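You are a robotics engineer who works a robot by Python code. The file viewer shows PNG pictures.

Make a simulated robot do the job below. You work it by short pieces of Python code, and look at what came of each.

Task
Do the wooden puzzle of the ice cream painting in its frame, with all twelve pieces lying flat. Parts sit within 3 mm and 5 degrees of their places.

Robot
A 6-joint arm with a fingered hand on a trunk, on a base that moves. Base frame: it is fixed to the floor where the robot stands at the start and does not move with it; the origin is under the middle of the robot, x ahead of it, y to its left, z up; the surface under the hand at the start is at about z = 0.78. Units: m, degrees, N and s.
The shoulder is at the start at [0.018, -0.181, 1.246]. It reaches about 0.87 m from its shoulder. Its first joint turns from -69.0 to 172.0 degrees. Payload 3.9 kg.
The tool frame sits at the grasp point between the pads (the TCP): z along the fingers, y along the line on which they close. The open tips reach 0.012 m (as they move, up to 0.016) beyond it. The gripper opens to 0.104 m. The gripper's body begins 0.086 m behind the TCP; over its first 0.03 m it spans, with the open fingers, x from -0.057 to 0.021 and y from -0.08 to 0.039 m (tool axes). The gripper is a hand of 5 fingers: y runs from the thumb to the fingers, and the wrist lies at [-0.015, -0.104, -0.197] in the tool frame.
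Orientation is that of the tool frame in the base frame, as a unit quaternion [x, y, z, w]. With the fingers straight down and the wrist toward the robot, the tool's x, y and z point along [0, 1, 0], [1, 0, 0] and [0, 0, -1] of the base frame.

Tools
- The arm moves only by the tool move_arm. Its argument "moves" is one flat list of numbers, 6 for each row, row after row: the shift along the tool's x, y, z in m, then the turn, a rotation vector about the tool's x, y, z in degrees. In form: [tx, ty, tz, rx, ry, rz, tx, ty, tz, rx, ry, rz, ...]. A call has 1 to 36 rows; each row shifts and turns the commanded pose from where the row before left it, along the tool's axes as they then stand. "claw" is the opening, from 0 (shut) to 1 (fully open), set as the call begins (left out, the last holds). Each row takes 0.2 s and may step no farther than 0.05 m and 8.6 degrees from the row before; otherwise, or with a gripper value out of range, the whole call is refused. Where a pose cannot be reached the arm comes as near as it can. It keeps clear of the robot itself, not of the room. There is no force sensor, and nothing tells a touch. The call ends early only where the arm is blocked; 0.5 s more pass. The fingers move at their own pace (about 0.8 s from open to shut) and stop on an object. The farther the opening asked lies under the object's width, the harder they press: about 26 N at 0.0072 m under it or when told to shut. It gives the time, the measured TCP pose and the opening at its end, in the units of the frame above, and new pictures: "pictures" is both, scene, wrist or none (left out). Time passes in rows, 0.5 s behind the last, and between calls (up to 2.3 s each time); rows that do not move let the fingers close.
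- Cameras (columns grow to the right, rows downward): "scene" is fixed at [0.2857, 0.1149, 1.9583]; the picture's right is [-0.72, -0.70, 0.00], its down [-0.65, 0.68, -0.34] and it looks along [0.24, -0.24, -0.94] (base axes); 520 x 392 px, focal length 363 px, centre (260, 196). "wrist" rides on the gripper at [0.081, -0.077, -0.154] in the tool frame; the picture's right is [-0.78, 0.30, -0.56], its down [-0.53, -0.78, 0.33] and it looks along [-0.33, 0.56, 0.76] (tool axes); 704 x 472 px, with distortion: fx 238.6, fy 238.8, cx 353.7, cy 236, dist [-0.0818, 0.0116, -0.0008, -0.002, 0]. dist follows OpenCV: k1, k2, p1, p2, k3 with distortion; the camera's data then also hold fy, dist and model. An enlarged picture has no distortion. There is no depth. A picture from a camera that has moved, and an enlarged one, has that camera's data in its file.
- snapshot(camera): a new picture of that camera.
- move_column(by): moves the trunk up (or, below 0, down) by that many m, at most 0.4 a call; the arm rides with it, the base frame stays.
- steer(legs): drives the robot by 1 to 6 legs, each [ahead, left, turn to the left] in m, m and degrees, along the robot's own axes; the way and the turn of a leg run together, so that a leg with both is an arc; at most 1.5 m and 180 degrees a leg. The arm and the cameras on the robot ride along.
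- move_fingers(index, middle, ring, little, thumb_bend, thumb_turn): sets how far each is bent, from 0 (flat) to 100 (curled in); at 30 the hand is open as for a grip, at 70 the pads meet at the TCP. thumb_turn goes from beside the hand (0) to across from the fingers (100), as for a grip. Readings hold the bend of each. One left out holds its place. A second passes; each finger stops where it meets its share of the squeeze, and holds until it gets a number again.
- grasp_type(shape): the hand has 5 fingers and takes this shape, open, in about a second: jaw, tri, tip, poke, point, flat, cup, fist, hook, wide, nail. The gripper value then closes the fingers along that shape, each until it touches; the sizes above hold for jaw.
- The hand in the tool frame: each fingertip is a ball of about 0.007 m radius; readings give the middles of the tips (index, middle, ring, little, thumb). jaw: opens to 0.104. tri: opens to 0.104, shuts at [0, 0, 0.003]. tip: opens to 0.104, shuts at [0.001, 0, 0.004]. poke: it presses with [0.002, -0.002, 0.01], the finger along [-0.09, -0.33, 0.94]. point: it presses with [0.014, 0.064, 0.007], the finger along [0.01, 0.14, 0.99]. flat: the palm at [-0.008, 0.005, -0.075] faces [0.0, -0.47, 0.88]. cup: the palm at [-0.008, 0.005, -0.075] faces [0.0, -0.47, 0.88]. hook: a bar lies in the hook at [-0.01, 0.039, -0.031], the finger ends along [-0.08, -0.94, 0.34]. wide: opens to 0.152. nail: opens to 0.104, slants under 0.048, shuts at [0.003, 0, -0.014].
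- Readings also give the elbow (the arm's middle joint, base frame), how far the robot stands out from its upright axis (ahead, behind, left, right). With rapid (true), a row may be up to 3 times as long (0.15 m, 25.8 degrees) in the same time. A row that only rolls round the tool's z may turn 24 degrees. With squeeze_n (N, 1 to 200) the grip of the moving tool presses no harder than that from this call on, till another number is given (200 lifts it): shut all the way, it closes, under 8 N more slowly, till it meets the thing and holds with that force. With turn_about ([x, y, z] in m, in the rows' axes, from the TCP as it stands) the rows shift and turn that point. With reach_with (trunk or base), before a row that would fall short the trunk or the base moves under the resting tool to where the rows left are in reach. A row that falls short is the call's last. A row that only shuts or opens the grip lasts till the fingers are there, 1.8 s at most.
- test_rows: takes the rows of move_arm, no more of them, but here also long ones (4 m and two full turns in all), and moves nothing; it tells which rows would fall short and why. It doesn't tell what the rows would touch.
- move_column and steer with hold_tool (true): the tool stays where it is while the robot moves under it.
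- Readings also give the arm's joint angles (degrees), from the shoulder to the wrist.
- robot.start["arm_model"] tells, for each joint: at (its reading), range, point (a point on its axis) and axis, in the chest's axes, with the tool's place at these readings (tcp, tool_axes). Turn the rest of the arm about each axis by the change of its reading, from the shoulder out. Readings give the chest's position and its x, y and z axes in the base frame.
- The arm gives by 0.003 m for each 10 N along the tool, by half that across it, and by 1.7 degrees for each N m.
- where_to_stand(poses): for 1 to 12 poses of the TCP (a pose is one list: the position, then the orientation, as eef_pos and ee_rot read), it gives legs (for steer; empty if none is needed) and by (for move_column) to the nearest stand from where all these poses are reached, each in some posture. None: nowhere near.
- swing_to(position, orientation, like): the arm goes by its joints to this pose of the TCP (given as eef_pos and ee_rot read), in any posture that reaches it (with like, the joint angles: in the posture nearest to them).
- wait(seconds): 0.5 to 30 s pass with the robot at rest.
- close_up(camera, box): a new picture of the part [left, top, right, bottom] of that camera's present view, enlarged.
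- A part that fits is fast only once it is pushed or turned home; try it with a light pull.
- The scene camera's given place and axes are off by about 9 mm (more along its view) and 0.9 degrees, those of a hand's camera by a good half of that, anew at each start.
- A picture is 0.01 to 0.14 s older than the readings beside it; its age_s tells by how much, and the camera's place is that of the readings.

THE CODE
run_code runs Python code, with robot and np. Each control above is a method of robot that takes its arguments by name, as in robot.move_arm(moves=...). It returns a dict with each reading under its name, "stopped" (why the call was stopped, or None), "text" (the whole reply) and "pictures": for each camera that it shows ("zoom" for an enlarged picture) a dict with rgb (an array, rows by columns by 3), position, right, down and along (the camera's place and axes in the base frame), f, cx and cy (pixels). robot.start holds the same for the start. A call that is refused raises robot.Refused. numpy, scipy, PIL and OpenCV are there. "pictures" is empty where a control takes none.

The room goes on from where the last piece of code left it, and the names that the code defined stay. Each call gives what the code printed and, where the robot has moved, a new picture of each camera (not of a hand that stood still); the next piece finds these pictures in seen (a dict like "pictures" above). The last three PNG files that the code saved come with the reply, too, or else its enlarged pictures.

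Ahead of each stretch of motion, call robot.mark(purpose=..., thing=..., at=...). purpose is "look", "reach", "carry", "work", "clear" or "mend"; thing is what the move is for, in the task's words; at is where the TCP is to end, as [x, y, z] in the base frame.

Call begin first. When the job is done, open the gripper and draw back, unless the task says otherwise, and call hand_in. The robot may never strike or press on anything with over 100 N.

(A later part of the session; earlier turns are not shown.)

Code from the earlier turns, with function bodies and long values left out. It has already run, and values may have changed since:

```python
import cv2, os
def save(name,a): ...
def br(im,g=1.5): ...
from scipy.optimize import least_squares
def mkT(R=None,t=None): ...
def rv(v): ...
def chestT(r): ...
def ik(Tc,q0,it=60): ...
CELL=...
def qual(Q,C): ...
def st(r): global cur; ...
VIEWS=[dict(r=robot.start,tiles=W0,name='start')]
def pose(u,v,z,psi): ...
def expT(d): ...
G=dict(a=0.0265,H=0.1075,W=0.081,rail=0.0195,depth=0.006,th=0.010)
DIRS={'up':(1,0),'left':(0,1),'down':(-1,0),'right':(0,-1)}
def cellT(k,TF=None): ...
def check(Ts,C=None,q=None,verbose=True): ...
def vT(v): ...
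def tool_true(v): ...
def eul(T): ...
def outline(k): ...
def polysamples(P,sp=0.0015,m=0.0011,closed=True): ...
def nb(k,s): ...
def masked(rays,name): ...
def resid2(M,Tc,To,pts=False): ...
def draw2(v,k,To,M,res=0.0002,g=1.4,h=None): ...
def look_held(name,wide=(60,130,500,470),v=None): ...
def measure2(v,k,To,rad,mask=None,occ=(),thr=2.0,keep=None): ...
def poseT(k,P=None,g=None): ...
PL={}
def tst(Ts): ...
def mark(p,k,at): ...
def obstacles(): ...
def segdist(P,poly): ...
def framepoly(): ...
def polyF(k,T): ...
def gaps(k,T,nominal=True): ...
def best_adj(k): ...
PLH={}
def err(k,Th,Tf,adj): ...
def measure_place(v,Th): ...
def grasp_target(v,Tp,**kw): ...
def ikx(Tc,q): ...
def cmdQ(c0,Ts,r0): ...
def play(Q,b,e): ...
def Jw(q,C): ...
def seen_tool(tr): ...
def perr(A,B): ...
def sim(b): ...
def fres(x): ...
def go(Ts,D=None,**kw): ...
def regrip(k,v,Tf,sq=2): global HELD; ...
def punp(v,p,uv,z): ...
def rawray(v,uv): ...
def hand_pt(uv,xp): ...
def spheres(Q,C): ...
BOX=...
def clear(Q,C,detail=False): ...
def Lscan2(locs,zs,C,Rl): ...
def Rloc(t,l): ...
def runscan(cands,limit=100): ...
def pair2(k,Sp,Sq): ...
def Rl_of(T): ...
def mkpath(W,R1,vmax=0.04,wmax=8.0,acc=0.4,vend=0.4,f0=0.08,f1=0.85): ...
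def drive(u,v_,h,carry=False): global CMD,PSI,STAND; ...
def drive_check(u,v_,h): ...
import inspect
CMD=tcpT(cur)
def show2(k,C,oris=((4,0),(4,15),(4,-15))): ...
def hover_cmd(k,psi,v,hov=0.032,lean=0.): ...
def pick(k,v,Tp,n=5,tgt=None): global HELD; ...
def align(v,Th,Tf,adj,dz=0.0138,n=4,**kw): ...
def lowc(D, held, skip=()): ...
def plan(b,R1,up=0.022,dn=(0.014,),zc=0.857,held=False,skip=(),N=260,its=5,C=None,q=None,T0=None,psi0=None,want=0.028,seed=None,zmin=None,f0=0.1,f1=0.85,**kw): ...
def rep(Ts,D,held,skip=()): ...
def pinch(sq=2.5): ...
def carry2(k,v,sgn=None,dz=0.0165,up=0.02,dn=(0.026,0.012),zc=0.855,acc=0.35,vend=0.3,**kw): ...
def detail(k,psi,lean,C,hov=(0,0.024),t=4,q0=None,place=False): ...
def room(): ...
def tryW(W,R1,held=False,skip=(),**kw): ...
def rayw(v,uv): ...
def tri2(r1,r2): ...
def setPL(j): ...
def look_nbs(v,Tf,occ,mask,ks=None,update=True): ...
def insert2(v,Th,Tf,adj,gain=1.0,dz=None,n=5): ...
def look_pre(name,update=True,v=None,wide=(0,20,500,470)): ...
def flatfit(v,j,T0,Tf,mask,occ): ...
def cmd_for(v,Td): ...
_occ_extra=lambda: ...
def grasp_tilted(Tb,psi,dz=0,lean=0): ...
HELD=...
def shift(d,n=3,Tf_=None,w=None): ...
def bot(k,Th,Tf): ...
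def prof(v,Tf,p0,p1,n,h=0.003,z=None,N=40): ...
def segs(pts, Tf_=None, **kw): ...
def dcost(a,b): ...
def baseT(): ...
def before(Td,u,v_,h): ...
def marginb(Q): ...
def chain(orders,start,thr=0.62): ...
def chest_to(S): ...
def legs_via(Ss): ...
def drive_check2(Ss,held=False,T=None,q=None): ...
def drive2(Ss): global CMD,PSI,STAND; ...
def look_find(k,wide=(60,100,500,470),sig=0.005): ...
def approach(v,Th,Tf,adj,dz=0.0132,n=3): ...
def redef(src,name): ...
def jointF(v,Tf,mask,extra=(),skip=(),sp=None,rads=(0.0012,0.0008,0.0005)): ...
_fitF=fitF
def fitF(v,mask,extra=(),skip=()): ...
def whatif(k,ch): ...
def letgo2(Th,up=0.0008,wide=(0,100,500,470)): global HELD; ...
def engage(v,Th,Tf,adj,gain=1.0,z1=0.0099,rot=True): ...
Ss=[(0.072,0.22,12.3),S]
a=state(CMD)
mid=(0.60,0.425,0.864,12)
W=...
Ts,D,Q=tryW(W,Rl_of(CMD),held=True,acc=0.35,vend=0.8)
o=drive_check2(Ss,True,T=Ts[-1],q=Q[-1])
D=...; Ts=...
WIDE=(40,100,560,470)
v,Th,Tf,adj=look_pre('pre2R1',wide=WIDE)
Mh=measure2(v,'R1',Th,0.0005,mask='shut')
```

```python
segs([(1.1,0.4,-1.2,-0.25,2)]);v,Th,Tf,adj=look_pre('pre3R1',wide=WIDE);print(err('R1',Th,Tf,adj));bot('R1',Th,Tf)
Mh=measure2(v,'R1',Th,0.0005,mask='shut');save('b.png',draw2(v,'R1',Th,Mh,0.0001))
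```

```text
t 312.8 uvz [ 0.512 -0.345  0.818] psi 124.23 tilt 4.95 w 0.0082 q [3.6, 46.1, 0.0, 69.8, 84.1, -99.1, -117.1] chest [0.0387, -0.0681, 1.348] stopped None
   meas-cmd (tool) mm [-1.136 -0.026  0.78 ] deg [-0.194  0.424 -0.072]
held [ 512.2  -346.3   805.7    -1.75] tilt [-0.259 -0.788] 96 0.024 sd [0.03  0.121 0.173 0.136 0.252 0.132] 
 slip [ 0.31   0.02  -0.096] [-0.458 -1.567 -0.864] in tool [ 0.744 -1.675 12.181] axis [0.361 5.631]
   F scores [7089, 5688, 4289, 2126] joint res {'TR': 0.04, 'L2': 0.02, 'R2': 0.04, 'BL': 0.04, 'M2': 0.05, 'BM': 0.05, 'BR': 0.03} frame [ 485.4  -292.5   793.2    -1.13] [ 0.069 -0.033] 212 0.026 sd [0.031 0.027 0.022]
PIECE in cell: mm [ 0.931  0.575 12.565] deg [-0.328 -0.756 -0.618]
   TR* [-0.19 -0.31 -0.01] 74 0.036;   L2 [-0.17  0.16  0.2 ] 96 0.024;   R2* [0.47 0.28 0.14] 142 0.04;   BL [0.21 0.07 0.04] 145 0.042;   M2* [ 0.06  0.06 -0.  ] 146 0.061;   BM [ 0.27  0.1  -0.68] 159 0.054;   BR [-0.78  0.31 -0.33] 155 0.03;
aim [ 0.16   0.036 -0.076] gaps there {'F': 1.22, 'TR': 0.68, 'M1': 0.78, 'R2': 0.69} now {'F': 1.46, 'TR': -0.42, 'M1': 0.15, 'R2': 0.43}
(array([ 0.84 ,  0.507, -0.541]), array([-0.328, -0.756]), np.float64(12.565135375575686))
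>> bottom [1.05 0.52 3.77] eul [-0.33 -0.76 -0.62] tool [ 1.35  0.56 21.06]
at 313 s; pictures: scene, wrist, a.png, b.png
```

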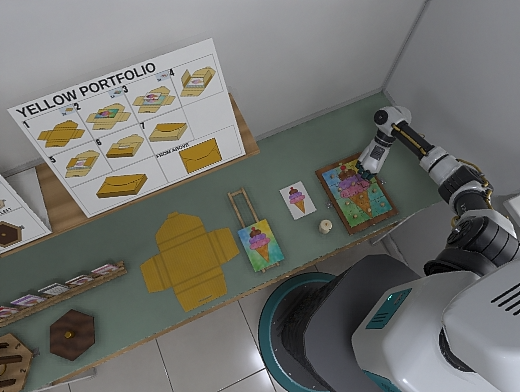

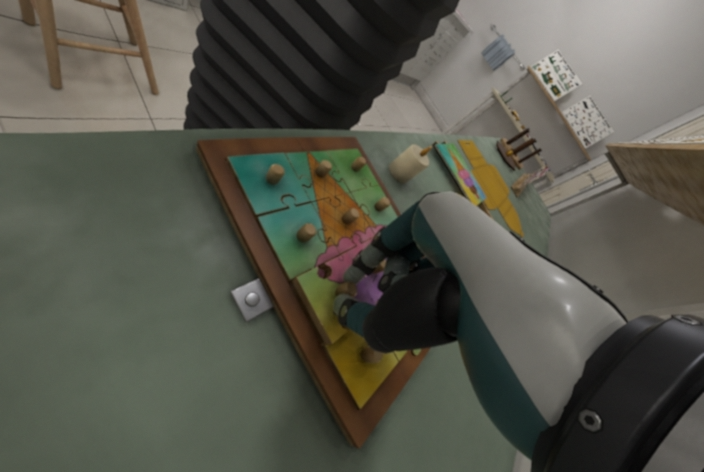

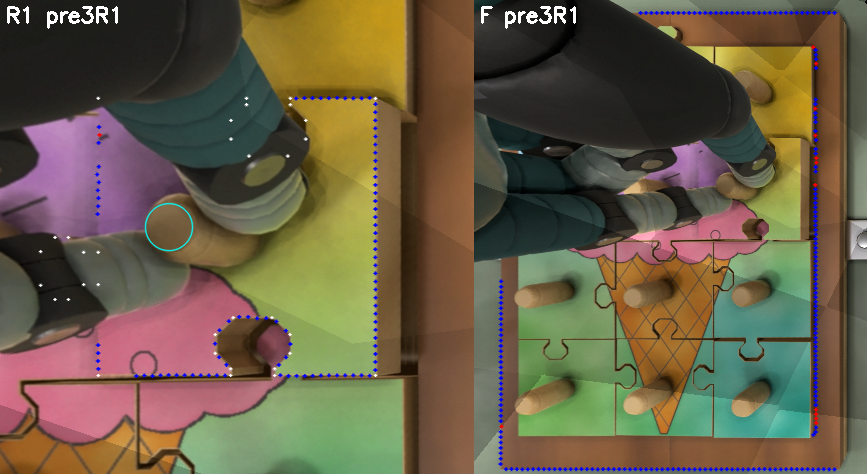

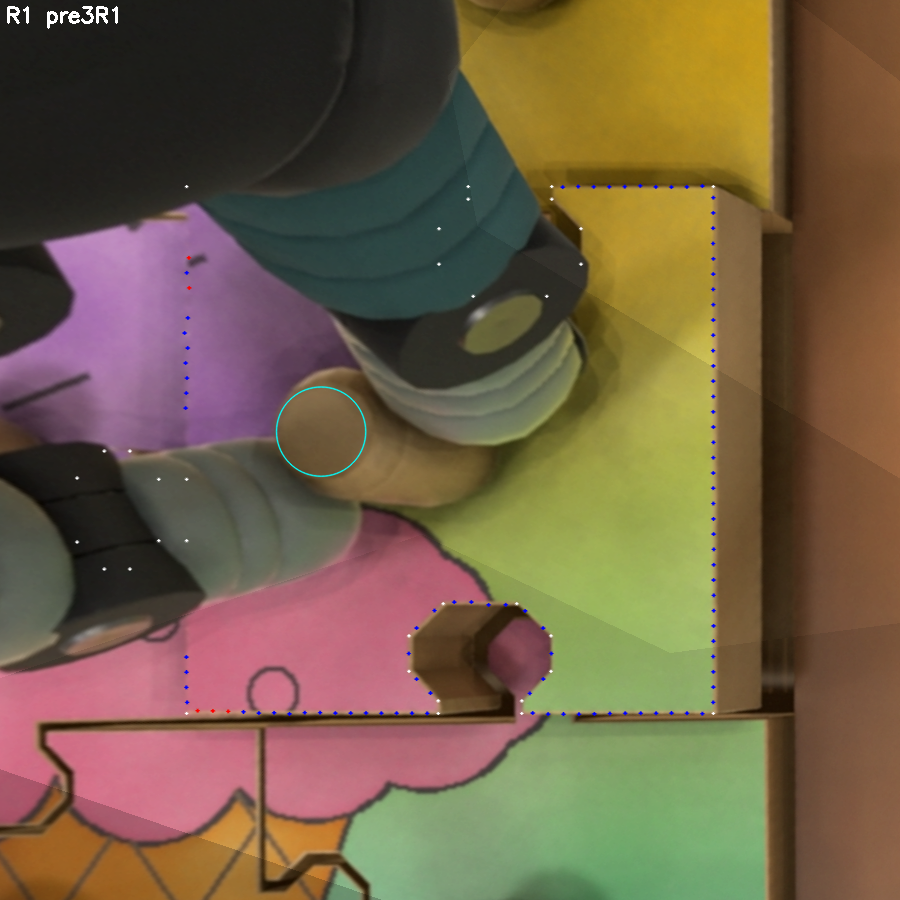

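```python
vs=[[x for x in VIEWS if x['name']==n][-1] for n in ('preR1','pre2R1','pre3R1')]
def multi(vs,k,Tc0,keep=None,prior=np.array([0.003,0.003,0.002,0.1,0.1,0.1])):
    Tc_=Tc0
    for rad in (0.0008,0.0005):
        Ms=[measure2(x,k,vT(x)@Tc_,rad,mask='shut',keep=keep) for x in vs]
        def f(y):
            T=Tc_@expT(y*np.array([1e-3]*3+[0.02]*3));r=[]
            for M in Ms:
                e=resid2(M,np.eye(4),T)*1000/0.08;r.append(np.sign(e)*np.sqrt(2*np.log1p(e*e/2))*np.minimum(1,M['m']/12)**0.5*0.6)
            E=np.linalg.inv(Tc0)@T;r.append(np.concatenate([E[:3,3],cv2.Rodrigues(E[:3,:3])[0].ravel()])/prior);return np.concatenate(r)
        s=least_squares(f,np.zeros(6));Tc_=Tc_@expT(s.x*np.array([1e-3]*3+[0.02]*3))
    for x,M in zip(vs,Ms):
        r=resid2(M,np.eye(4),Tc_)*1000;n=M['n'];p=M['p'];g={'top':(n[:,0]>0.9)&(p[:,0]>0.026),'bot':(n[:,0]<-0.9)&(p[:,0]<-0.026),'L':(n[:,1]>0.9)&(p[:,1]>0.026),'R':(n[:,1]<-0.9)&(p[:,1]<-0.026)}
        print(x['name'],{a:(round(float(np.median(r[m])),3),int(m.sum())) for a,m in g.items() if m.any()},np.median(np.abs(r)).round(3))
    return Tc_
Tc_=multi(vs,'R1',np.linalg.inv(vT(vs[1]))@vs[1]['Th'])
for x in vs:
    T=vT(x)@Tc_;X=np.linalg.inv(tool_true(x))@T;E=np.linalg.inv(cellT('R1',x['Tf']))@T;print(x['name'],X[:3,3]*1000,np.degrees(X[:2,2]),'cell',E[:3,3]*1000,eul(E),'bottom',(E@[0,0,-G['th'],1])[:3]*1000)
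ims=[x['tiles'][0]['rgb'].astype(np.float32) for x in vs];save('a.png',np.dstack([im.mean(2)/im.mean()*110 for im in ims]).clip(0,255).astype(np.uint8))
```

```text
preR1 {'top': (-0.068, 10), 'bot': (-0.043, 25), 'L': (0.069, 18), 'R': (0.022, 34)} 0.043
pre2R1 {'top': (-0.084, 10), 'bot': (0.141, 28), 'L': (0.102, 14), 'R': (0.022, 34)} 0.069
pre3R1 {'top': (0.194, 10), 'bot': (-0.037, 27), 'L': (-0.179, 15), 'R': (-0.061, 34)} 0.078
preR1 [ 0.869 -1.524 12.222] [-0.287  4.702] cell [ 1.121  2.499 18.315] [-0.885  0.555 -1.31 ] bottom [1.033 2.365 9.517]
pre2R1 [ 0.869 -1.524 12.222] [-0.287  4.702] cell [-0.822 -0.363 14.155] [-0.037  0.316 -0.082] bottom [-0.87  -0.368  5.355]
pre3R1 [ 0.869 -1.524 12.222] [-0.287  4.702] cell [ 0.74   0.628 12.537] [ 0.051  0.315 -0.031] bottom [0.692 0.636 3.737]
at 313 s; pictures: a.png
```

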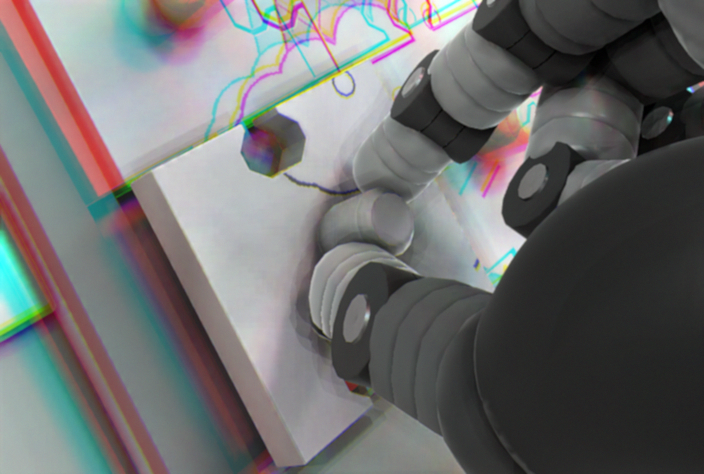

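```python
HELD['Tc']=Tc_;mark('work','R1',CMD[:3,3]-[0,0,0.009])
R=Tf[:3,:3];Ts=[]
for f,h in ((0.9,-0.1),(1,-0.5),(1,-1.5),(1,-2.3)):
    T=CMD.copy();T[:3,3]+=R@np.array([-0.48*f,-0.36*f,h])/1000;Ts.append(T)
go(Ts);v,Th,Tf,adj=look_pre('engR1',wide=WIDE);print(err('R1',Th,Tf,adj));bot('R1',Th,Tf)
T=vT(v)@Tc_;E=np.linalg.inv(cellT('R1',Tf))@T;print('rigid',E[:3,3]*1000,eul(E))
ims=[x['tiles'][0]['rgb'].astype(np.float32) for x in (vs[1],vs[2],v)];save('b.png',np.dstack([im.mean(2)/im.mean()*110 for im in ims]).clip(0,255).astype(np.uint8));save('c.png',br(v['tiles'][0]['rgb'],1.5))
```

```text
t 313.8 uvz [ 0.511 -0.347  0.817] psi 124.10 tilt 4.95 w 0.0082 q [3.7, 45.9, 0.0, 69.4, 83.8, -99.1, -117.3] chest [0.0384, -0.068, 1.348] stopped None
   meas-cmd (tool) mm [-0.498 -0.38  -1.163] deg [-0.189  0.418  0.055]
held [ 510.4  -347.8   805.7    -1.25] tilt [ 0.05  -3.659] 98 0.027 sd [0.03  0.128 0.187 0.136 0.235 0.114] 
 slip [0.664 0.007 0.366] [-0.078 -3.98  -0.193] in tool [ 0.321 -1.871 11.829] axis [2.907 7.055]
   F scores [16771, 8797, 8663, 2962, 1728] joint res {'TR': 0.04, 'L2': 0.02, 'R2': 0.04, 'BL': 0.04, 'M2': 0.06, 'BM': 0.04, 'BR': 0.02} frame [ 483.4  -293.7   794.3    -0.99] [0.099 0.002] 210 0.028 sd [0.031 0.028 0.022]
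PIECE in cell: mm [ 1.03   0.152 11.519] deg [-0.05  -3.662 -0.254]
   TR* [-0.02 -0.26  0.01] 73 0.034;   L2 [-0.17  0.17  0.2 ] 95 0.02;   R2* [0.51 0.3  0.21] 154 0.042;   BL [0.23 0.08 0.01] 145 0.041;   M2* [ 0.06  0.06 -0.  ] 144 0.06;   BM [ 0.28  0.09 -0.68] 159 0.056;   BR [-0.78  0.31 -0.35] 155 0.026;
aim [ 0.2    0.042 -0.076] gaps there {'F': 1.23, 'TR': 0.69, 'M1': 0.81, 'R2': 0.7} now {'F': 1.25, 'TR': -0.56, 'M1': -0.18, 'R2': 0.18}
(array([ 1.167,  0.104, -0.178]), array([-0.05 , -3.662]), np.float64(11.518552219397126))
>> bottom [1.59 0.14 2.74] eul [-0.05 -3.66 -0.25] tool [ 0.98  0.08 19.68]
rigid [ 0.364  0.146 11.157] [ 0.03   0.317 -0.059]
at 314 s; pictures: scene, wrist, a.png, b.png, c.png
```

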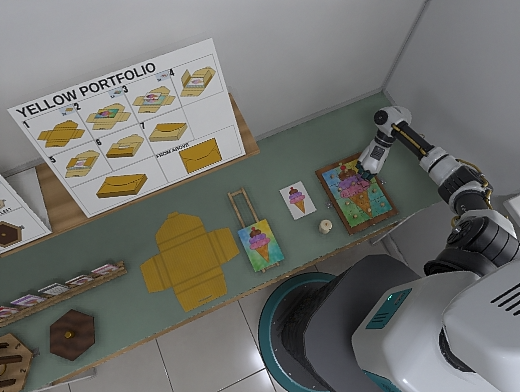

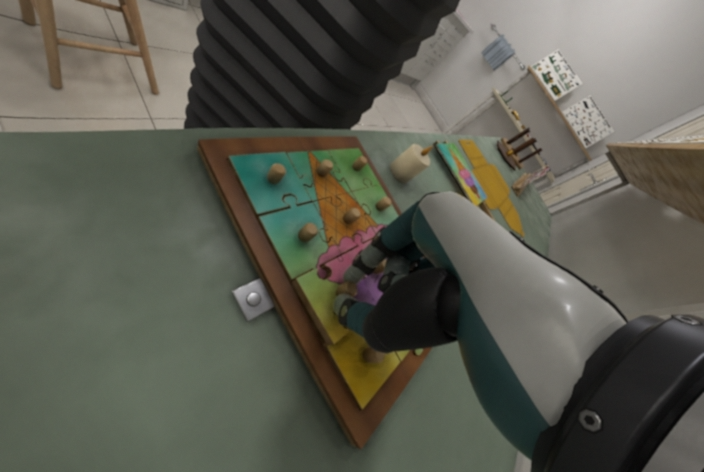

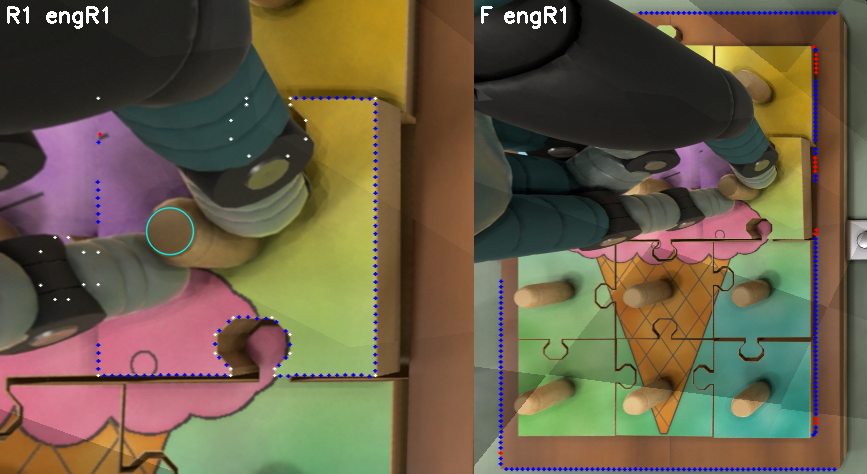

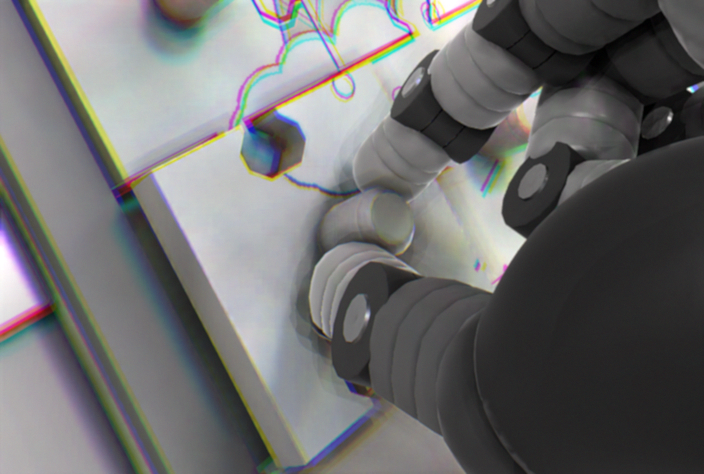

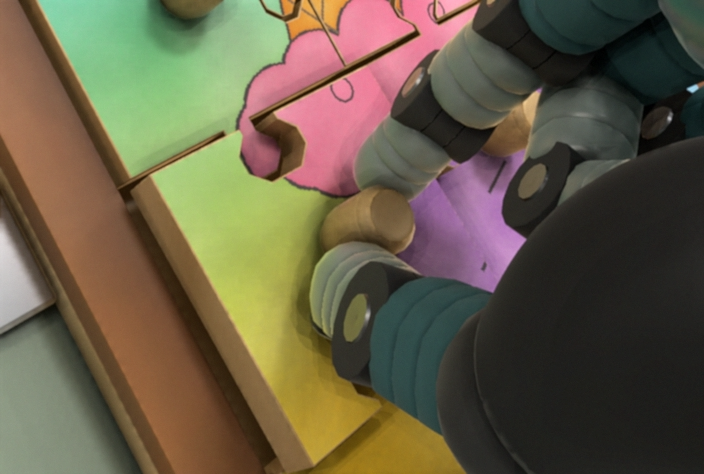

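```python
segs([(-1.05,0.0,0.0,0,3)]);v,Th,Tf,adj=look_pre('eng2R1',wide=WIDE);print(err('R1',Th,Tf,adj));bot('R1',Th,Tf)
T=vT(v)@Tc_;E=np.linalg.inv(cellT('R1',Tf))@T;print('rigid',E[:3,3]*1000,eul(E));save('c.png',br(v['tiles'][0]['rgb'],1.5))
```

```text
t 314.5 uvz [ 0.509 -0.347  0.816] psi 124.10 tilt 4.95 w 0.0082 q [3.4, 46.0, 0.0, 69.6, 83.9, -98.8, -117.3] chest [0.0385, -0.0681, 1.348] stopped None
   meas-cmd (tool) mm [ 0.432 -0.787  0.199] deg [-0.189  0.418  0.055]
held [ 512.4  -348.1   804.6    -1.74] tilt [-0.053 -7.166] 102 0.027 sd [0.034 0.131 0.193 0.131 0.221 0.106] 
 slip [ 0.677 -0.073  0.236] [-0.068 -3.451 -0.38 ] in tool [-0.175 -2.288 11.514] axis [5.652 9.088]
   F scores [8336, 7114, 5956, 2034, 1865] joint res {'TR': 0.05, 'L2': 0.02, 'R2': 0.04, 'BL': 0.01, 'M2': 0.05, 'BM': 0.08, 'BR': 0.02} frame [ 485.9 -291.3  793.6   -1. ] [-0.042 -0.069] 121 0.026 sd [0.038 0.046 0.032]
PIECE in cell: mm [ 0.586 -2.592 10.945] deg [-0.011 -7.096 -0.753]
   L2 [-0.07 -0.41  0.15] 46 0.014;   R2* [0.57 0.2  0.45] 70 0.037;   BL [ 0.27 -0.56  0.11] 78 0.018;   M2* [ 0.14 -0.66  0.05] 94 0.057;   BM [ 0.31 -0.63 -0.62] 111 0.086;   BR [-0.74  0.61 -0.34] 70 0.02;
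aim [ 0.214  0.048 -0.067] gaps there {'F': 1.24, 'TR': 0.68, 'M1': 0.82, 'R2': 0.67} now {'F': -1.73, 'TR': -1.8, 'M1': -2.13, 'R2': -1.85}
(array([ 1.023, -2.649, -0.686]), array([-0.011, -7.096]), np.float64(10.945465639343066))
>> bottom [ 1.67 -2.61  2.21] eul [-0.01 -7.1  -0.75] tool [-0.13 -2.6  18.82]
rigid [-0.741 -2.519 10.306] [ 0.112  0.335 -0.168]
at 315 s; pictures: scene, wrist, a.png, c.png
```

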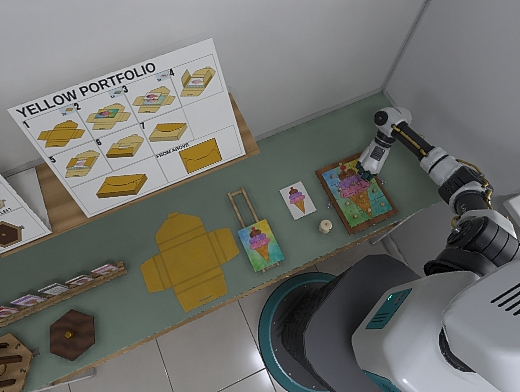

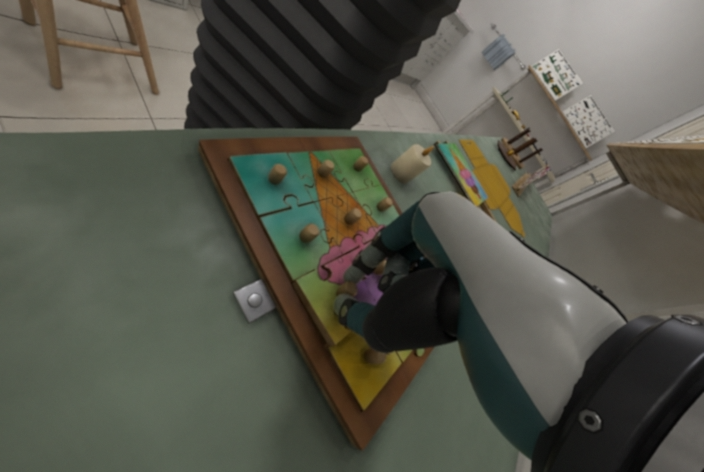

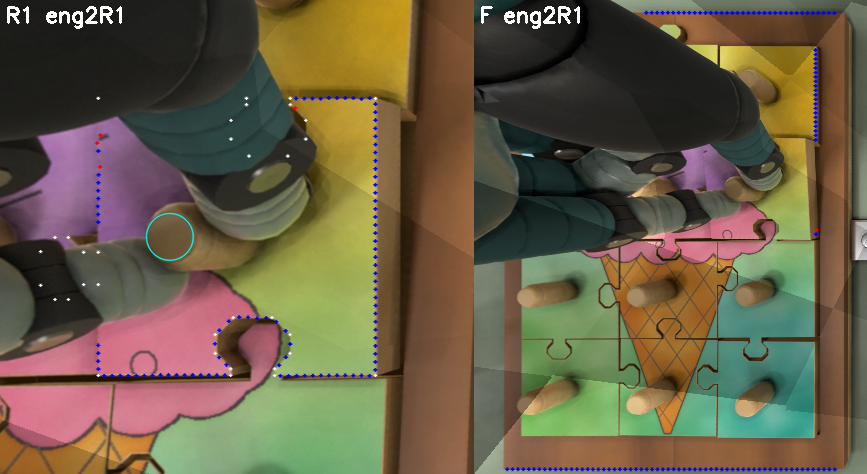

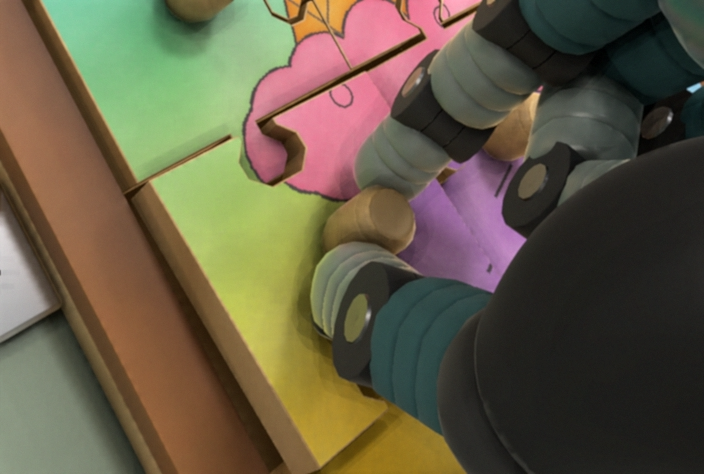

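```python
for j,y in (('R2',0.2),('M2',-0.66)):
    print(j,[h[0].round(2).tolist() for h in PLH[j]])
    if abs(PLH[j][-1][0][1]-y)<0.015 and len(PLH[j])>1:PLH[j].pop();setPL(j)
def fitF(v,mask,extra=(),skip=()):
    prev=[x for x in VIEWS if 'Tf' in x and x is not v and x['stand']==v['stand']];starts=[_fitF(v,mask,extra,skip)[0]]+[x['Tf'] for x in prev[-3:][::-1]]+[poseT('F')];res=[]
    for i,T1 in enumerate(starts):
        o=jointF(v,T1,mask,extra,skip,rads=(0.0015,0.0009,0.0005));Tc=vT(v);occ=list(extra)+[(j,o[0]@o[4][j]) for j in o[4]];sc=(np.abs(o[2])<0.12).sum()
        for j in o[5]:
            Mj=measure2(v,j,o[0]@PL[j],0.0005,mask=mask,occ=occ)
            if len(Mj['m']):sc+=(np.abs(resid2(Mj,Tc,o[0]@PL[j]))<0.00015).sum()
        res.append((sc,o))
        if len(res)>1 and max(r[0] for r in res)>700 and sum(abs(r[0]-max(q_[0] for q_ in res))<25 for r in res)>1:break
    print('joint scores',[int(r[0]) for r in res],end=' ');return max(res,key=lambda x:x[0])[1][:4]
del v['Tf']
v,Th,Tf,adj=look_pre('eng2R1',v=v,update=False);bot('R1',Th,Tf)
def contacts(k,Th,Tf):
    E=np.linalg.inv(Tf)@Th;p,n=polysamples(outline(k),sp=0.0007,m=0.0);P=np.c_[p,np.full(len(p),-G['th'])]@E[:3,:3].T+E[:3,3];out={}
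    for j in [nb(k,s) for s in DIRS]:
        if j and j in PL:
            d=segdist(P[:,:2],polyF(j,PL[j]))*1000;m=d<0.15
            if m.any():i=np.where(m)[0][np.argsort(P[m,2])[:6]];print(j,[((p[x]*1000).round(1).tolist(),round(float(d[x]),2),round(float(P[x,2]*1000),2)) for x in i[::2]])
    d=-segdist(P[:,:2],framepoly())*1000;i=d.argmin();print('F',(p[i]*1000).round(1),d[i].round(2),(P[i,2]*1000).round(2))
contacts('R1',Th,Tf);ve=[x for x in VIEWS if x['name']=='engR1'][-1];contacts('R1',ve['Th'],ve['Tf']);print((outline('R1')*1000).round(1).tolist())
z=robot.close_up(camera='wrist',box=[300,295,390,365])['pictures']['zoom'];save('b.png',br(z['rgb'],2.0))
z=robot.close_up(camera='wrist',box=[280,240,370,310])['pictures']['zoom'];save('c.png',br(z['rgb'],1.7))
```

```text
R2 [[0.47, 0.28, 0.14], [0.51, 0.3, 0.21], [0.57, 0.2, 0.45]]
M2 [[0.06, 0.06, -0.0], [0.06, 0.06, -0.0], [0.14, -0.66, 0.05]]
held [ 512.4  -348.1   804.6    -1.74] tilt [-0.054 -7.168] 102 0.028 sd [0.033 0.131 0.193 0.131 0.221 0.106] 
 slip [ 0.    -0.003  0.004] [-0.001 -0.002 -0.001] in tool [-0.173 -2.29  11.51 ] axis [5.653 9.09 ]
   F scores [8353, 7106, 5947, 2031, 1866] joint scores [397, 412, 865, 874] frame [ 486.   -293.7   793.7    -1.09] [ 0.09  -0.041] 210 0.031 sd [0.033 0.031 0.022]
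PIECE in cell: mm [ 0.557 -0.081 11.001] deg [-0.145 -7.128 -0.644]
   TR* [-0.01 -0.31 -0.03] 74 0.037;   L2 [-0.17  0.18  0.23] 93 0.02;   R2* [0.55 0.38 0.38] 142 0.045;   BL [0.22 0.09 0.01] 145 0.043;   M2* [0.07 0.07 0.01] 141 0.067;   BM [ 0.27  0.1  -0.69] 158 0.049;   BR [-0.76  0.3  -0.38] 155 0.03;
aim [ 0.198  0.048 -0.072] gaps there {'F': 1.24, 'TR': 0.69, 'M1': 0.81, 'R2': 0.69} now {'F': 0.81, 'TR': -0.51, 'M1': -0.47, 'R2': -0.04}
>> bottom [ 1.65 -0.12  2.27] eul [-0.15 -7.13 -0.64] tool [-0.16 -0.07 18.88]
TR [([15.4, -2.3], -0.02, 4.18), ([15.4, -3.1], -0.51, 4.18), ([15.4, -4.5], -0.49, 4.19)]
M1 [([-2.9, 29.1], -0.33, 1.83), ([-2.9, 28.2], -0.32, 1.83), ([-1.8, 30.3], -0.36, 1.97)]
R2 [([-25.1, 1.2], -0.03, -0.85), ([-24.5, 1.8], -0.03, -0.77), ([-23.3, 2.9], -0.04, -0.63)]
F [ 26.3 -26.3] 0.81 5.6
TR [([15.4, -3.1], -0.32, 3.72), ([15.4, -4.5], -0.56, 3.72), ([15.4, -6.0], -0.55, 3.72)]
M1 [([-2.9, 29.1], 0.04, 2.52), ([-2.9, 28.2], -0.17, 2.52), ([-1.8, 30.3], 0.02, 2.6)]
F [ 26.3 -26.3] 1.25 4.44
[[26.3, -26.3], [26.3, -10.2], [25.1, -10.2], [22.1, -13.1], [18.6, -13.1], [15.4, -9.7], [15.4, -2.3], [18.6, 1.1], [22.1, 1.1], [25.1, -1.8], [26.3, -1.8], [26.3, 26.3], [-2.9, 26.3], [-2.9, 29.1], [-0.1, 32.0], [-0.1, 34.6], [-2.8, 37.3], [-9.2, 37.3], [-11.9, 34.6], [-11.9, 32.0], [-9.1, 29.1], [-9.1, 26.3], [-26.3, 26.3], [-26.3, 1.2], [-25.1, 1.2], [-22.1, 4.1], [-18.6, 4.1], [-15.4, 0.7], [-15.4, -6.7], [-18.6, -10.1], [-22.1, -10.1], [-25.1, -7.2], [-26.3, -7.2], [-26.3, -26.3]]
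at 315 s; pictures: a.png, b.png, c.png
```

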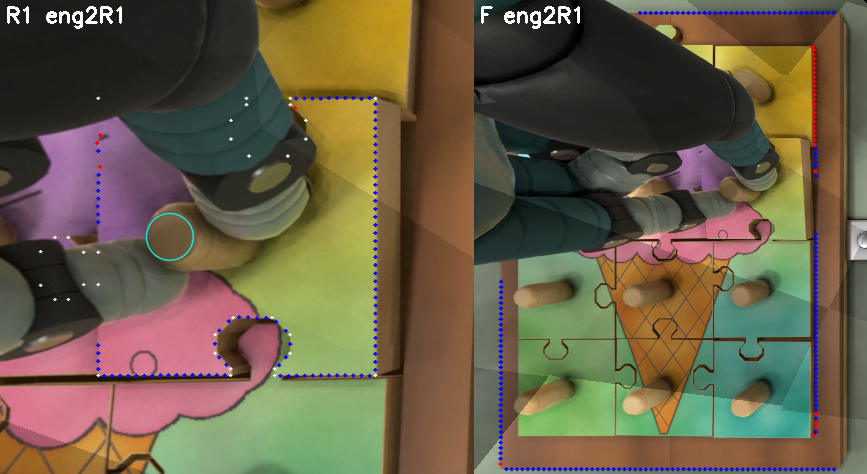

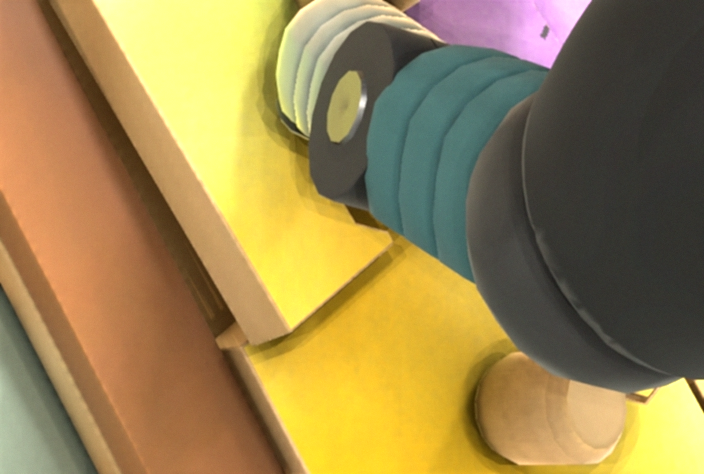

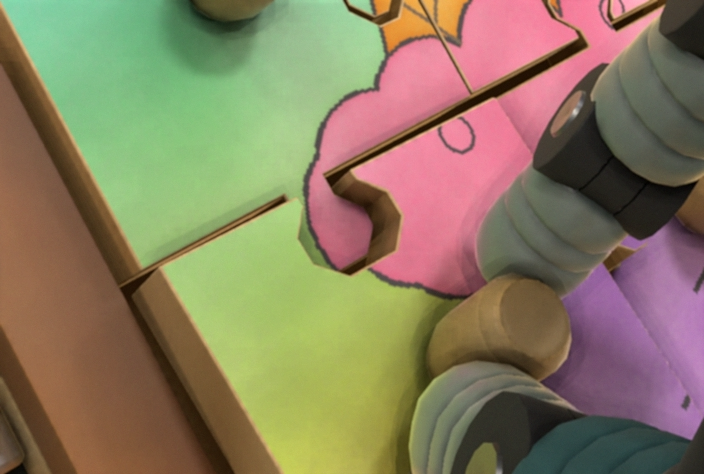

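```python
Tt=tool_true(v);piv=(Th@[0,0,-G['th'],1])[:3]+CMD[:3,3]-Tt[:3,3];R=Tf[:3,:3];Ts=[]
for dx,dz,an in ((-0.3,0.7,0),(-1.1,0.8,0),(-1.3,0.7,1.2),(-1.35,0.3,3.2),(-1.35,-0.1,5.1),(-1.35,-0.3,6.0)):
    Rr=rv(R[:,1]*np.radians(an));T=mkT(Rr,piv-Rr@piv)@CMD;T[:3,3]+=R@np.array([dx,0.0,dz])/1000;Ts.append(T)
check(Ts)
if tst(Ts):
    mark('mend','R1',Ts[-1][:3,3]);go(Ts);v,Th,Tf,adj=look_pre('eng3R1',wide=WIDE);bot('R1',Th,Tf);contacts('R1',Th,Tf);save('c.png',br(v['tiles'][0]['rgb'],1.5))
```

```text
n 6 ik True margin 8.7 sig 0.044 maxstep 3.7 {'table': 0.055} qend [  12.   42.    0.   58.   78. -106. -120.]
every row is in reach
t 316.1 uvz [ 0.51  -0.345  0.818] psi 123.57 tilt 9.55 w 0.0082 q [10.9, 42.6, 0.0, 60.4, 79.1, -106.2, -118.2] chest [0.039, -0.0681, 1.348] stopped None
   meas-cmd (tool) mm [-0.532  1.144 -1.431] deg [-0.168  0.206  0.024]
held [ 509.3 -345.6  806.    -2.5] tilt [-1.076  3.284] 102 0.029 sd [0.031 0.152 0.214 0.135 0.209 0.112] 
 slip [-0.852 -0.471  0.207] [-1.072  4.598 -0.683] in tool [ 0.808 -2.153 11.42 ] axis [1.334 7.262]
   F scores [12342, 7143, 6743, 5319, 5294] joint scores [639, 57, 307, 141, 637] frame [ 484.1 -291.8  794.5   -1.1] [0.101 0.021] 215 0.035 sd [0.032 0.03  0.024]
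PIECE in cell: mm [-0.595  0.528 11.617] deg [-1.177  3.261 -1.402]
   TR* [-0.3  -0.04 -0.76] 78 0.03;   L2 [-0.16  0.2   0.21] 93 0.052;   R2* [-0.7   0.84  0.  ] 126 0.054;   BL [0.2  0.09 0.03] 145 0.036;   M2* [-0.07  0.37 -0.35] 137 0.108;   BM [ 0.16  0.13 -0.58] 161 0.058;   BR [-0.75  0.29 -0.33] 155 0.023;
aim [ 0.059  0.166 -0.286] gaps there {'F': 1.26, 'TR': 0.86, 'M1': 0.83, 'R2': 0.84} now {'F': 0.95, 'TR': 0.25, 'M1': 0.16, 'R2': -0.51}
>> bottom [-1.1   0.36  2.83] eul [-1.18  3.26 -1.4 ] tool [ 0.35  0.99 19.34]
R2 [([-15.4, -0.1], -0.09, 3.71), ([-15.4, -1.5], -0.12, 3.74), ([-15.4, -3.0], -0.16, 3.77)]
F [ 26.3 -26.3] 0.95 1.88
at 316 s; pictures: scene, wrist, a.png, c.png
```

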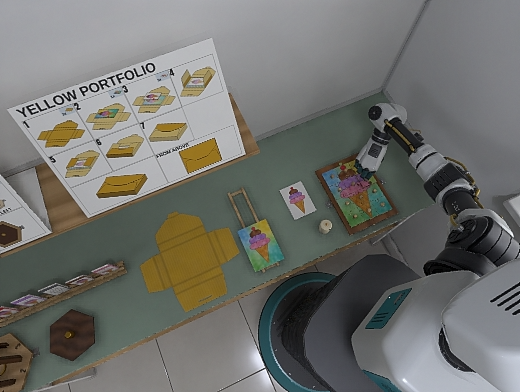

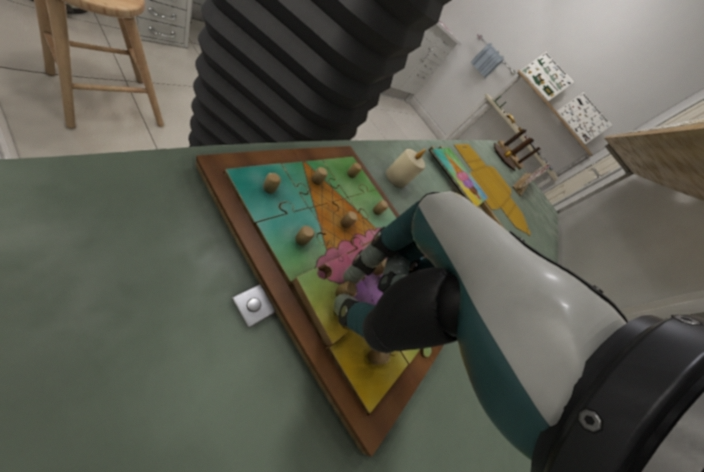

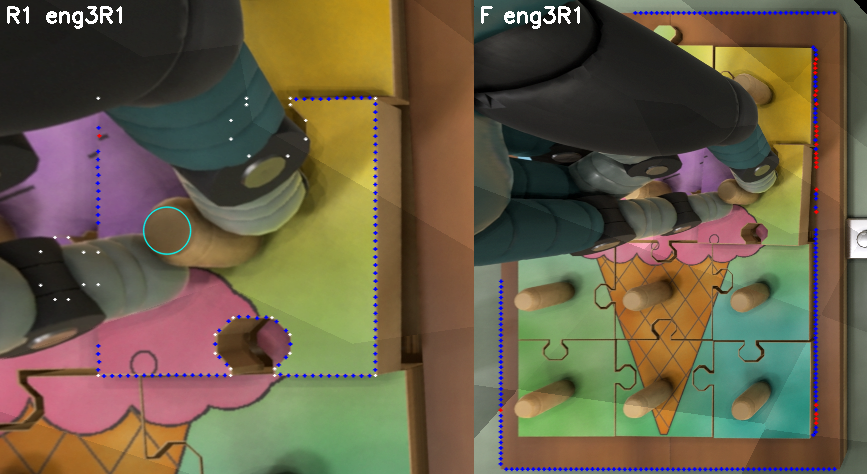

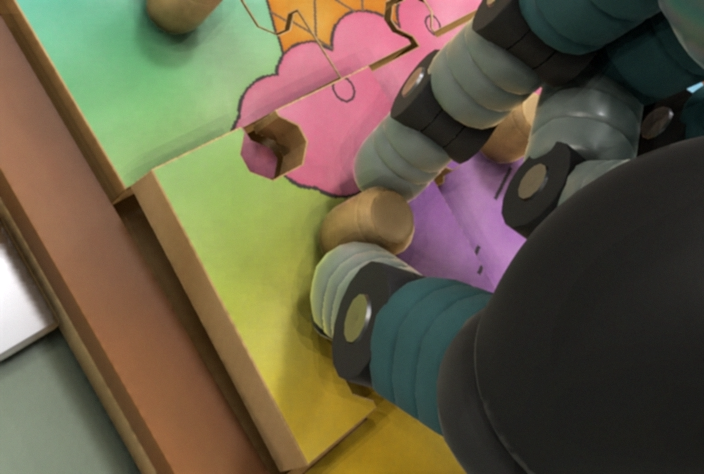

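```python
for j in ('R2','TR','M2'):PLH[j]=PLH[j][-1:];setPL(j)
contacts('R1',Th,Tf);ad=best_adj('R1');print(np.array(ad)*[1000,1000,1],gaps('R1',np.linalg.inv(Tf)@Th@mkT(t=[0,0,-G['th']]),False))
Tt=tool_true(v);piv=(Th@[0,0,-G['th'],1])[:3]+CMD[:3,3]-Tt[:3,3];R=Tf[:3,:3];Ts=[];w=R@np.radians([0.9,-2.9,0.8])
for f,g,dz in ((0.6,0.15,0.0),(1,0.5,-0.1),(1,0.85,-0.5),(1,1,-1.1),(1,1,-1.5)):
    Rr=rv(w*g);T=mkT(Rr,piv-Rr@piv)@CMD;T[:3,3]+=R@np.array([0.6*f,0.05*f,dz])/1000;Ts.append(T)
mark('work','R1',Ts[-1][:3,3]-[0,0,0.007]);go(Ts);v,Th,Tf,adj=look_pre('eng4R1',wide=WIDE,update=False);bot('R1',Th,Tf);contacts('R1',Th,Tf);save('c.png',br(v['tiles'][0]['rgb'],1.5))
```

```text
TR [([25.1, -1.8], 0.05, 1.44), ([24.5, -1.2], 0.06, 1.47), ([23.3, -0.1], 0.09, 1.51)]
R2 [([-26.3, -26.3], 0.14, 4.87)]
F [ 26.3 -26.3] 0.95 1.88
[-0.344  0.256 -0.681] {'F': 0.95, 'TR': 0.05, 'M1': 0.16, 'R2': 0.14}
t 317.4 uvz [ 0.51  -0.346  0.814] psi 124.46 tilt 7.84 w 0.0082 q [8.3, 43.8, 0.0, 63.0, 81.4, -103.6, -119.7] chest [0.0387, -0.0682, 1.348] stopped None
   meas-cmd (tool) mm [-0.957 -0.228  0.898] deg [-0.363  0.329  0.325]
held [ 509.1  -346.4   803.8    -2.23] tilt [1.05  0.532] 101 0.024 sd [0.029 0.125 0.182 0.12  0.205 0.106] 
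 slip [-0.037  0.432 -0.361] [ 1.015 -0.035 -0.503] in tool [ 0.572 -1.832 11.82 ] axis [1.974 6.477]
   F scores [14968, 7747, 7411, 6650, 6576] joint scores [842, 841] frame [ 484.  -292.3  794.9   -1. ] [ 0.087 -0.036] 222 0.027 sd [0.031 0.026 0.022]
PIECE in cell: mm [-0.762  0.21   8.966] deg [ 0.962  0.566 -1.229]
   TR* [-0.36  0.02 -0.87] 77 0.035;   L2 [-0.21  0.24  0.24] 90 0.052;   R2* [-0.64  0.89  0.02] 124 0.054;   BL [0.17 0.1  0.03] 145 0.045;   M2* [-0.13  0.43 -0.36] 137 0.09;   BM [ 0.11  0.16 -0.51] 160 0.053;   BR [-0.77  0.31 -0.32] 155 0.021;
aim [-0.344  0.256 -0.681] gaps there {'F': 1.17, 'TR': 0.72, 'M1': 0.57, 'R2': 0.59} now {'F': 1.03, 'TR': 0.32, 'M1': 0.23, 'R2': 0.39}
>> bottom [-0.85  0.36  0.17] eul [ 0.96  0.57 -1.23] tool [-0.15  0.1  17.09]
F [ 26.3 -26.3] 1.03 -0.54
at 317 s; pictures: scene, wrist, a.png, c.png
```

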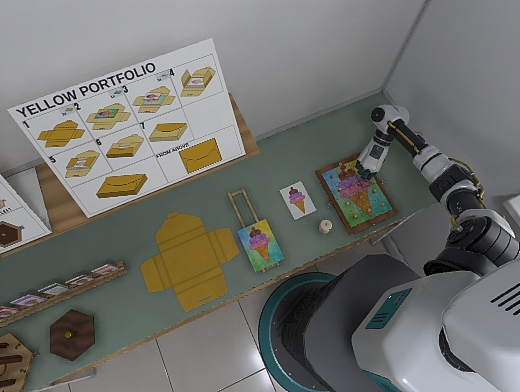

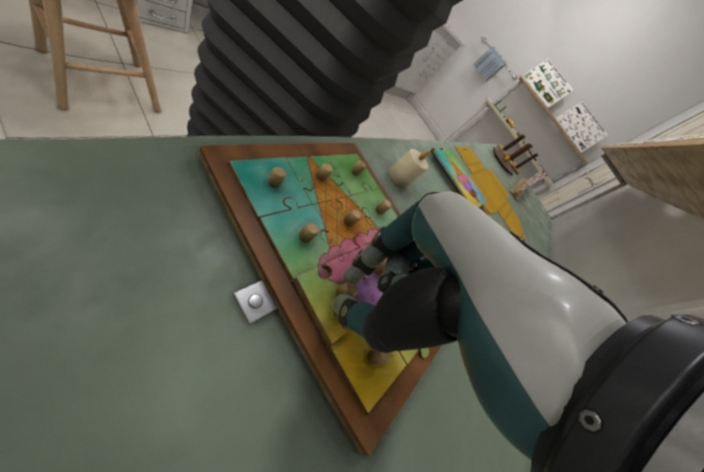

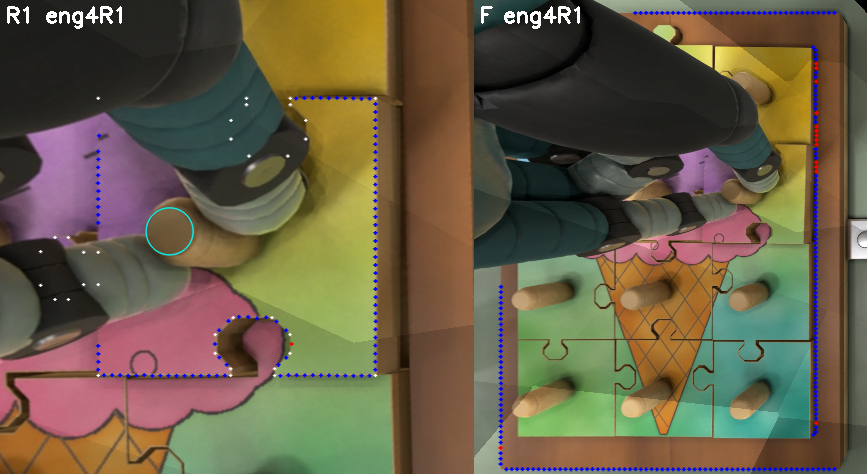

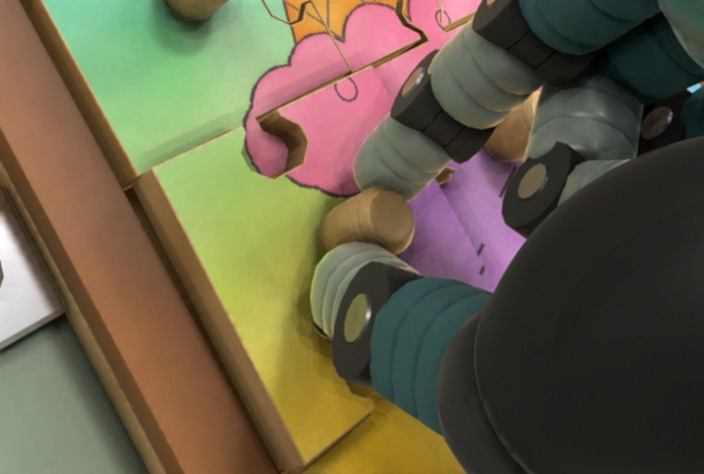

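```python
segs([(0.35,-0.1,-5.7,0.4,4)]);v,Th,Tf,adj=look_pre('inR1',wide=WIDE,update=False);bot('R1',Th,Tf);print(err('R1',Th,Tf,(0,0,0)));save('c.png',br(v['tiles'][0]['rgb'],1.5))
X=np.linalg.inv(Th)@tool_true(v);print([round(float((X@np.r_[p,1])[2]*1000),1) for p in ([0.0005,-0.0188,0.0032],[0.0,0.018,0.004])])
```

```text
t 318.5 uvz [ 0.511 -0.346  0.808] psi 125.04 tilt 7.95 w 0.0082 q [9.4, 42.8, 0.0, 61.2, 79.8, -104.0, -121.2] chest [0.0387, -0.0681, 1.348] stopped None
   meas-cmd (tool) mm [-1.56  -0.206  0.381] deg [-0.483  0.3    0.138]
held [ 509.9  -345.6   797.3    -1.93] tilt [ 0.146 -0.286] 103 0.024 sd [0.029 0.128 0.179 0.112 0.186 0.107] 
 slip [ 0.078  0.128 -0.325] [-1.    -0.981 -0.091] in tool [ 0.421 -1.813 12.144] axis [2.151 7.855]
   F scores [16545, 10615, 9183, 8002, 7006] joint scores [893, 893] frame [ 484.7  -292.    794.2    -1.12] [0.136 0.099] 222 0.026 sd [0.03  0.025 0.021]
PIECE in cell: mm [-0.65   0.723  3.315] deg [ 0.011 -0.387 -0.814]
   TR* [-0.32 -0.02 -0.82] 88 0.034;   L2 [-0.19  0.24  0.26] 88 0.044;   R2* [-0.67  0.88  0.03] 162 0.049;   BL [ 0.19  0.1  -0.01] 145 0.047;   M2* [-0.11  0.42 -0.34] 138 0.09;   BM [ 0.12  0.17 -0.51] 157 0.055;   BR [-0.77  0.31 -0.33] 155 0.019;
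aim [-0.344  0.256 -0.681] gaps there {'F': 1.17, 'TR': 0.72, 'M1': 0.57, 'R2': 0.59} now {'F': 1.57, 'TR': 0.86, 'M1': 0.05, 'R2': 0.84}
>> bottom [-0.59  0.72 -5.49] eul [ 0.01 -0.39 -0.81] tool [-0.11  0.48 11.76]
(array([-0.614,  0.723, -0.814]), array([ 0.011, -0.387]), np.float64(3.3147295788298337))
[6.5, 10.8]
at 319 s; pictures: scene, wrist, a.png, c.png
```

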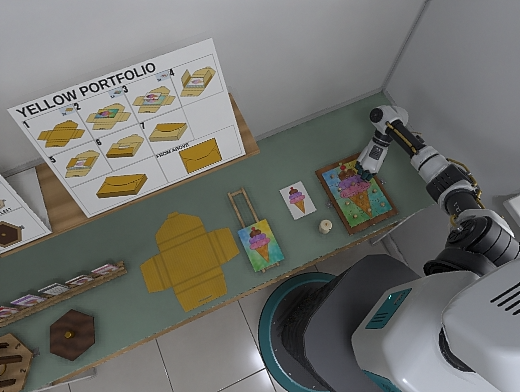

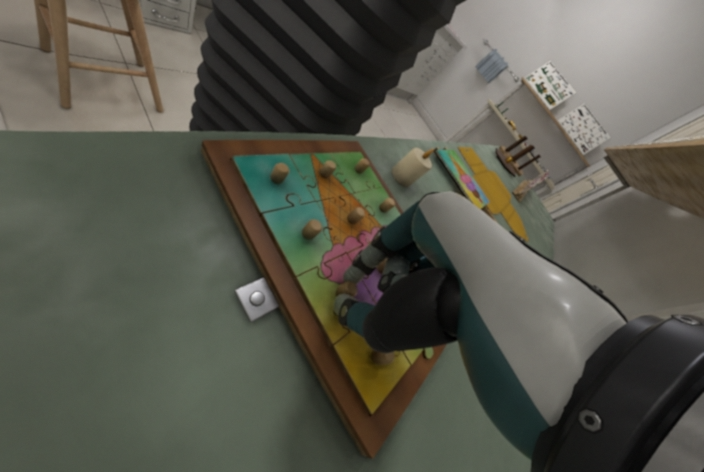

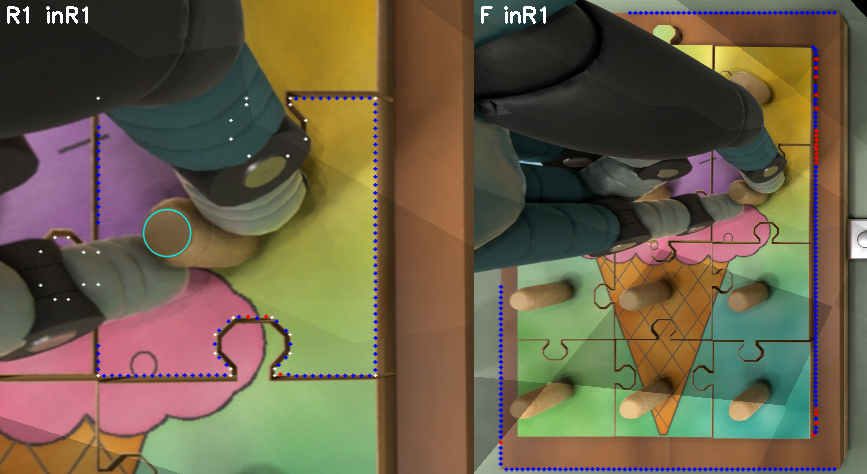

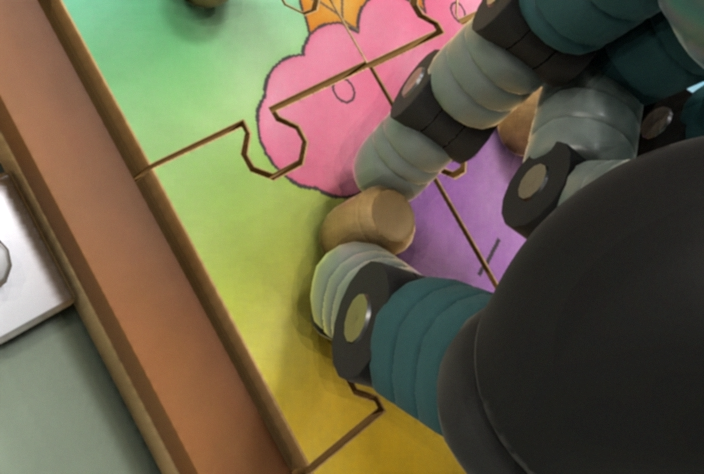

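```python
v,Tf,N=letgo2(Th,up=0.0012,wide=WIDE);save('a.png',br(v['tiles'][0]['rgb'],1.4))
Tcam=np.linalg.inv(tool_true(v))@vT(v);C=chestT(cur);Ci=np.linalg.inv(C);out=[]
Pk={j:np.c_[polysamples(outline(j))[0],np.zeros(len(polysamples(outline(j))[0]))]@cellT(j)[:3,:3].T+cellT(j)[:3,3] for j in CELL}
for u_ in (0.52,0.56,0.6):
    for v_ in (-0.22,-0.18,-0.14):
        for z_ in (0.89,0.92):
            for ps in (100,115,125):
                T=pose(u_,v_,z_,ps)@mkT(Rloc(4,0));Tc=T@Tcam;q,ok=ik(Ci@T,np.array(cur['joint angles']));fr=[]
                for j,P in Pk.items():
                    d=(P-Tc[:3,3])@Tc[:3,:3];x=d[:,0]/d[:,2];y=d[:,1]/d[:,2];fr.append(((~masked(d,'open'))&(np.abs(x)<1.5)&(np.abs(y)<0.98)).mean())
                if ok:out.append((round(min(fr),2),round(float(qual(q[None],C)[0]),2),u_,v_,z_,ps))
out.sort(key=lambda x:(-min(x[0],0.9),-x[1]));[print(x) for x in out[:8]]
```

```text
t 320.1 uvz [ 0.512 -0.346  0.809] psi 125.03 tilt 7.99 w 0.0239 q [9.4, 42.9, 0.0, 61.1, 79.8, -104.0, -121.2] chest [0.0388, -0.068, 1.348] stopped None
   meas-cmd (tool) mm [-1.796 -0.669  1.122] deg [-0.498  0.414  0.145]
   F scores [16217, 10355, 8748, 7337, 7034] joint scores [885, 884] free fit [-0.525  0.478  3.399] [-0.037 -0.273 -1.189] 0.029 | flat fit [-0.517  0.533] -1.07 0.034 104
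   TR* [-0.33  0.02 -0.81] 73 0.02;   L2* [-0.18  0.25  0.27] 88 0.046;   R2* [-0.63  0.89  0.05] 162 0.046;   BL* [0.2  0.1  0.01] 145 0.044;   M2* [-0.09  0.44 -0.33] 132 0.102;   BM* [ 0.14  0.17 -0.5 ] 156 0.046;   BR* [-0.74  0.31 -0.33] 155 0.019;   R1* [-0.53  0.53 -1.09] 104 0.044;
(np.float64(0.95), 0.53, 0.56, -0.22, 0.92, 125)
(np.float64(0.79), 0.61, 0.56, -0.22, 0.89, 125)
(np.float64(0.79), 0.18, 0.6, -0.22, 0.92, 125)
(np.float64(0.68), 0.35, 0.6, -0.22, 0.89, 125)
(np.float64(0.66), 1.33, 0.56, -0.22, 0.92, 115)
(np.float64(0.62), 1.06, 0.52, -0.22, 0.92, 125)
(np.float64(0.59), 1.35, 0.56, -0.22, 0.89, 115)
(np.float64(0.54), 1.43, 0.52, -0.22, 0.92, 115)
at 320 s; pictures: scene, wrist, a.png
```

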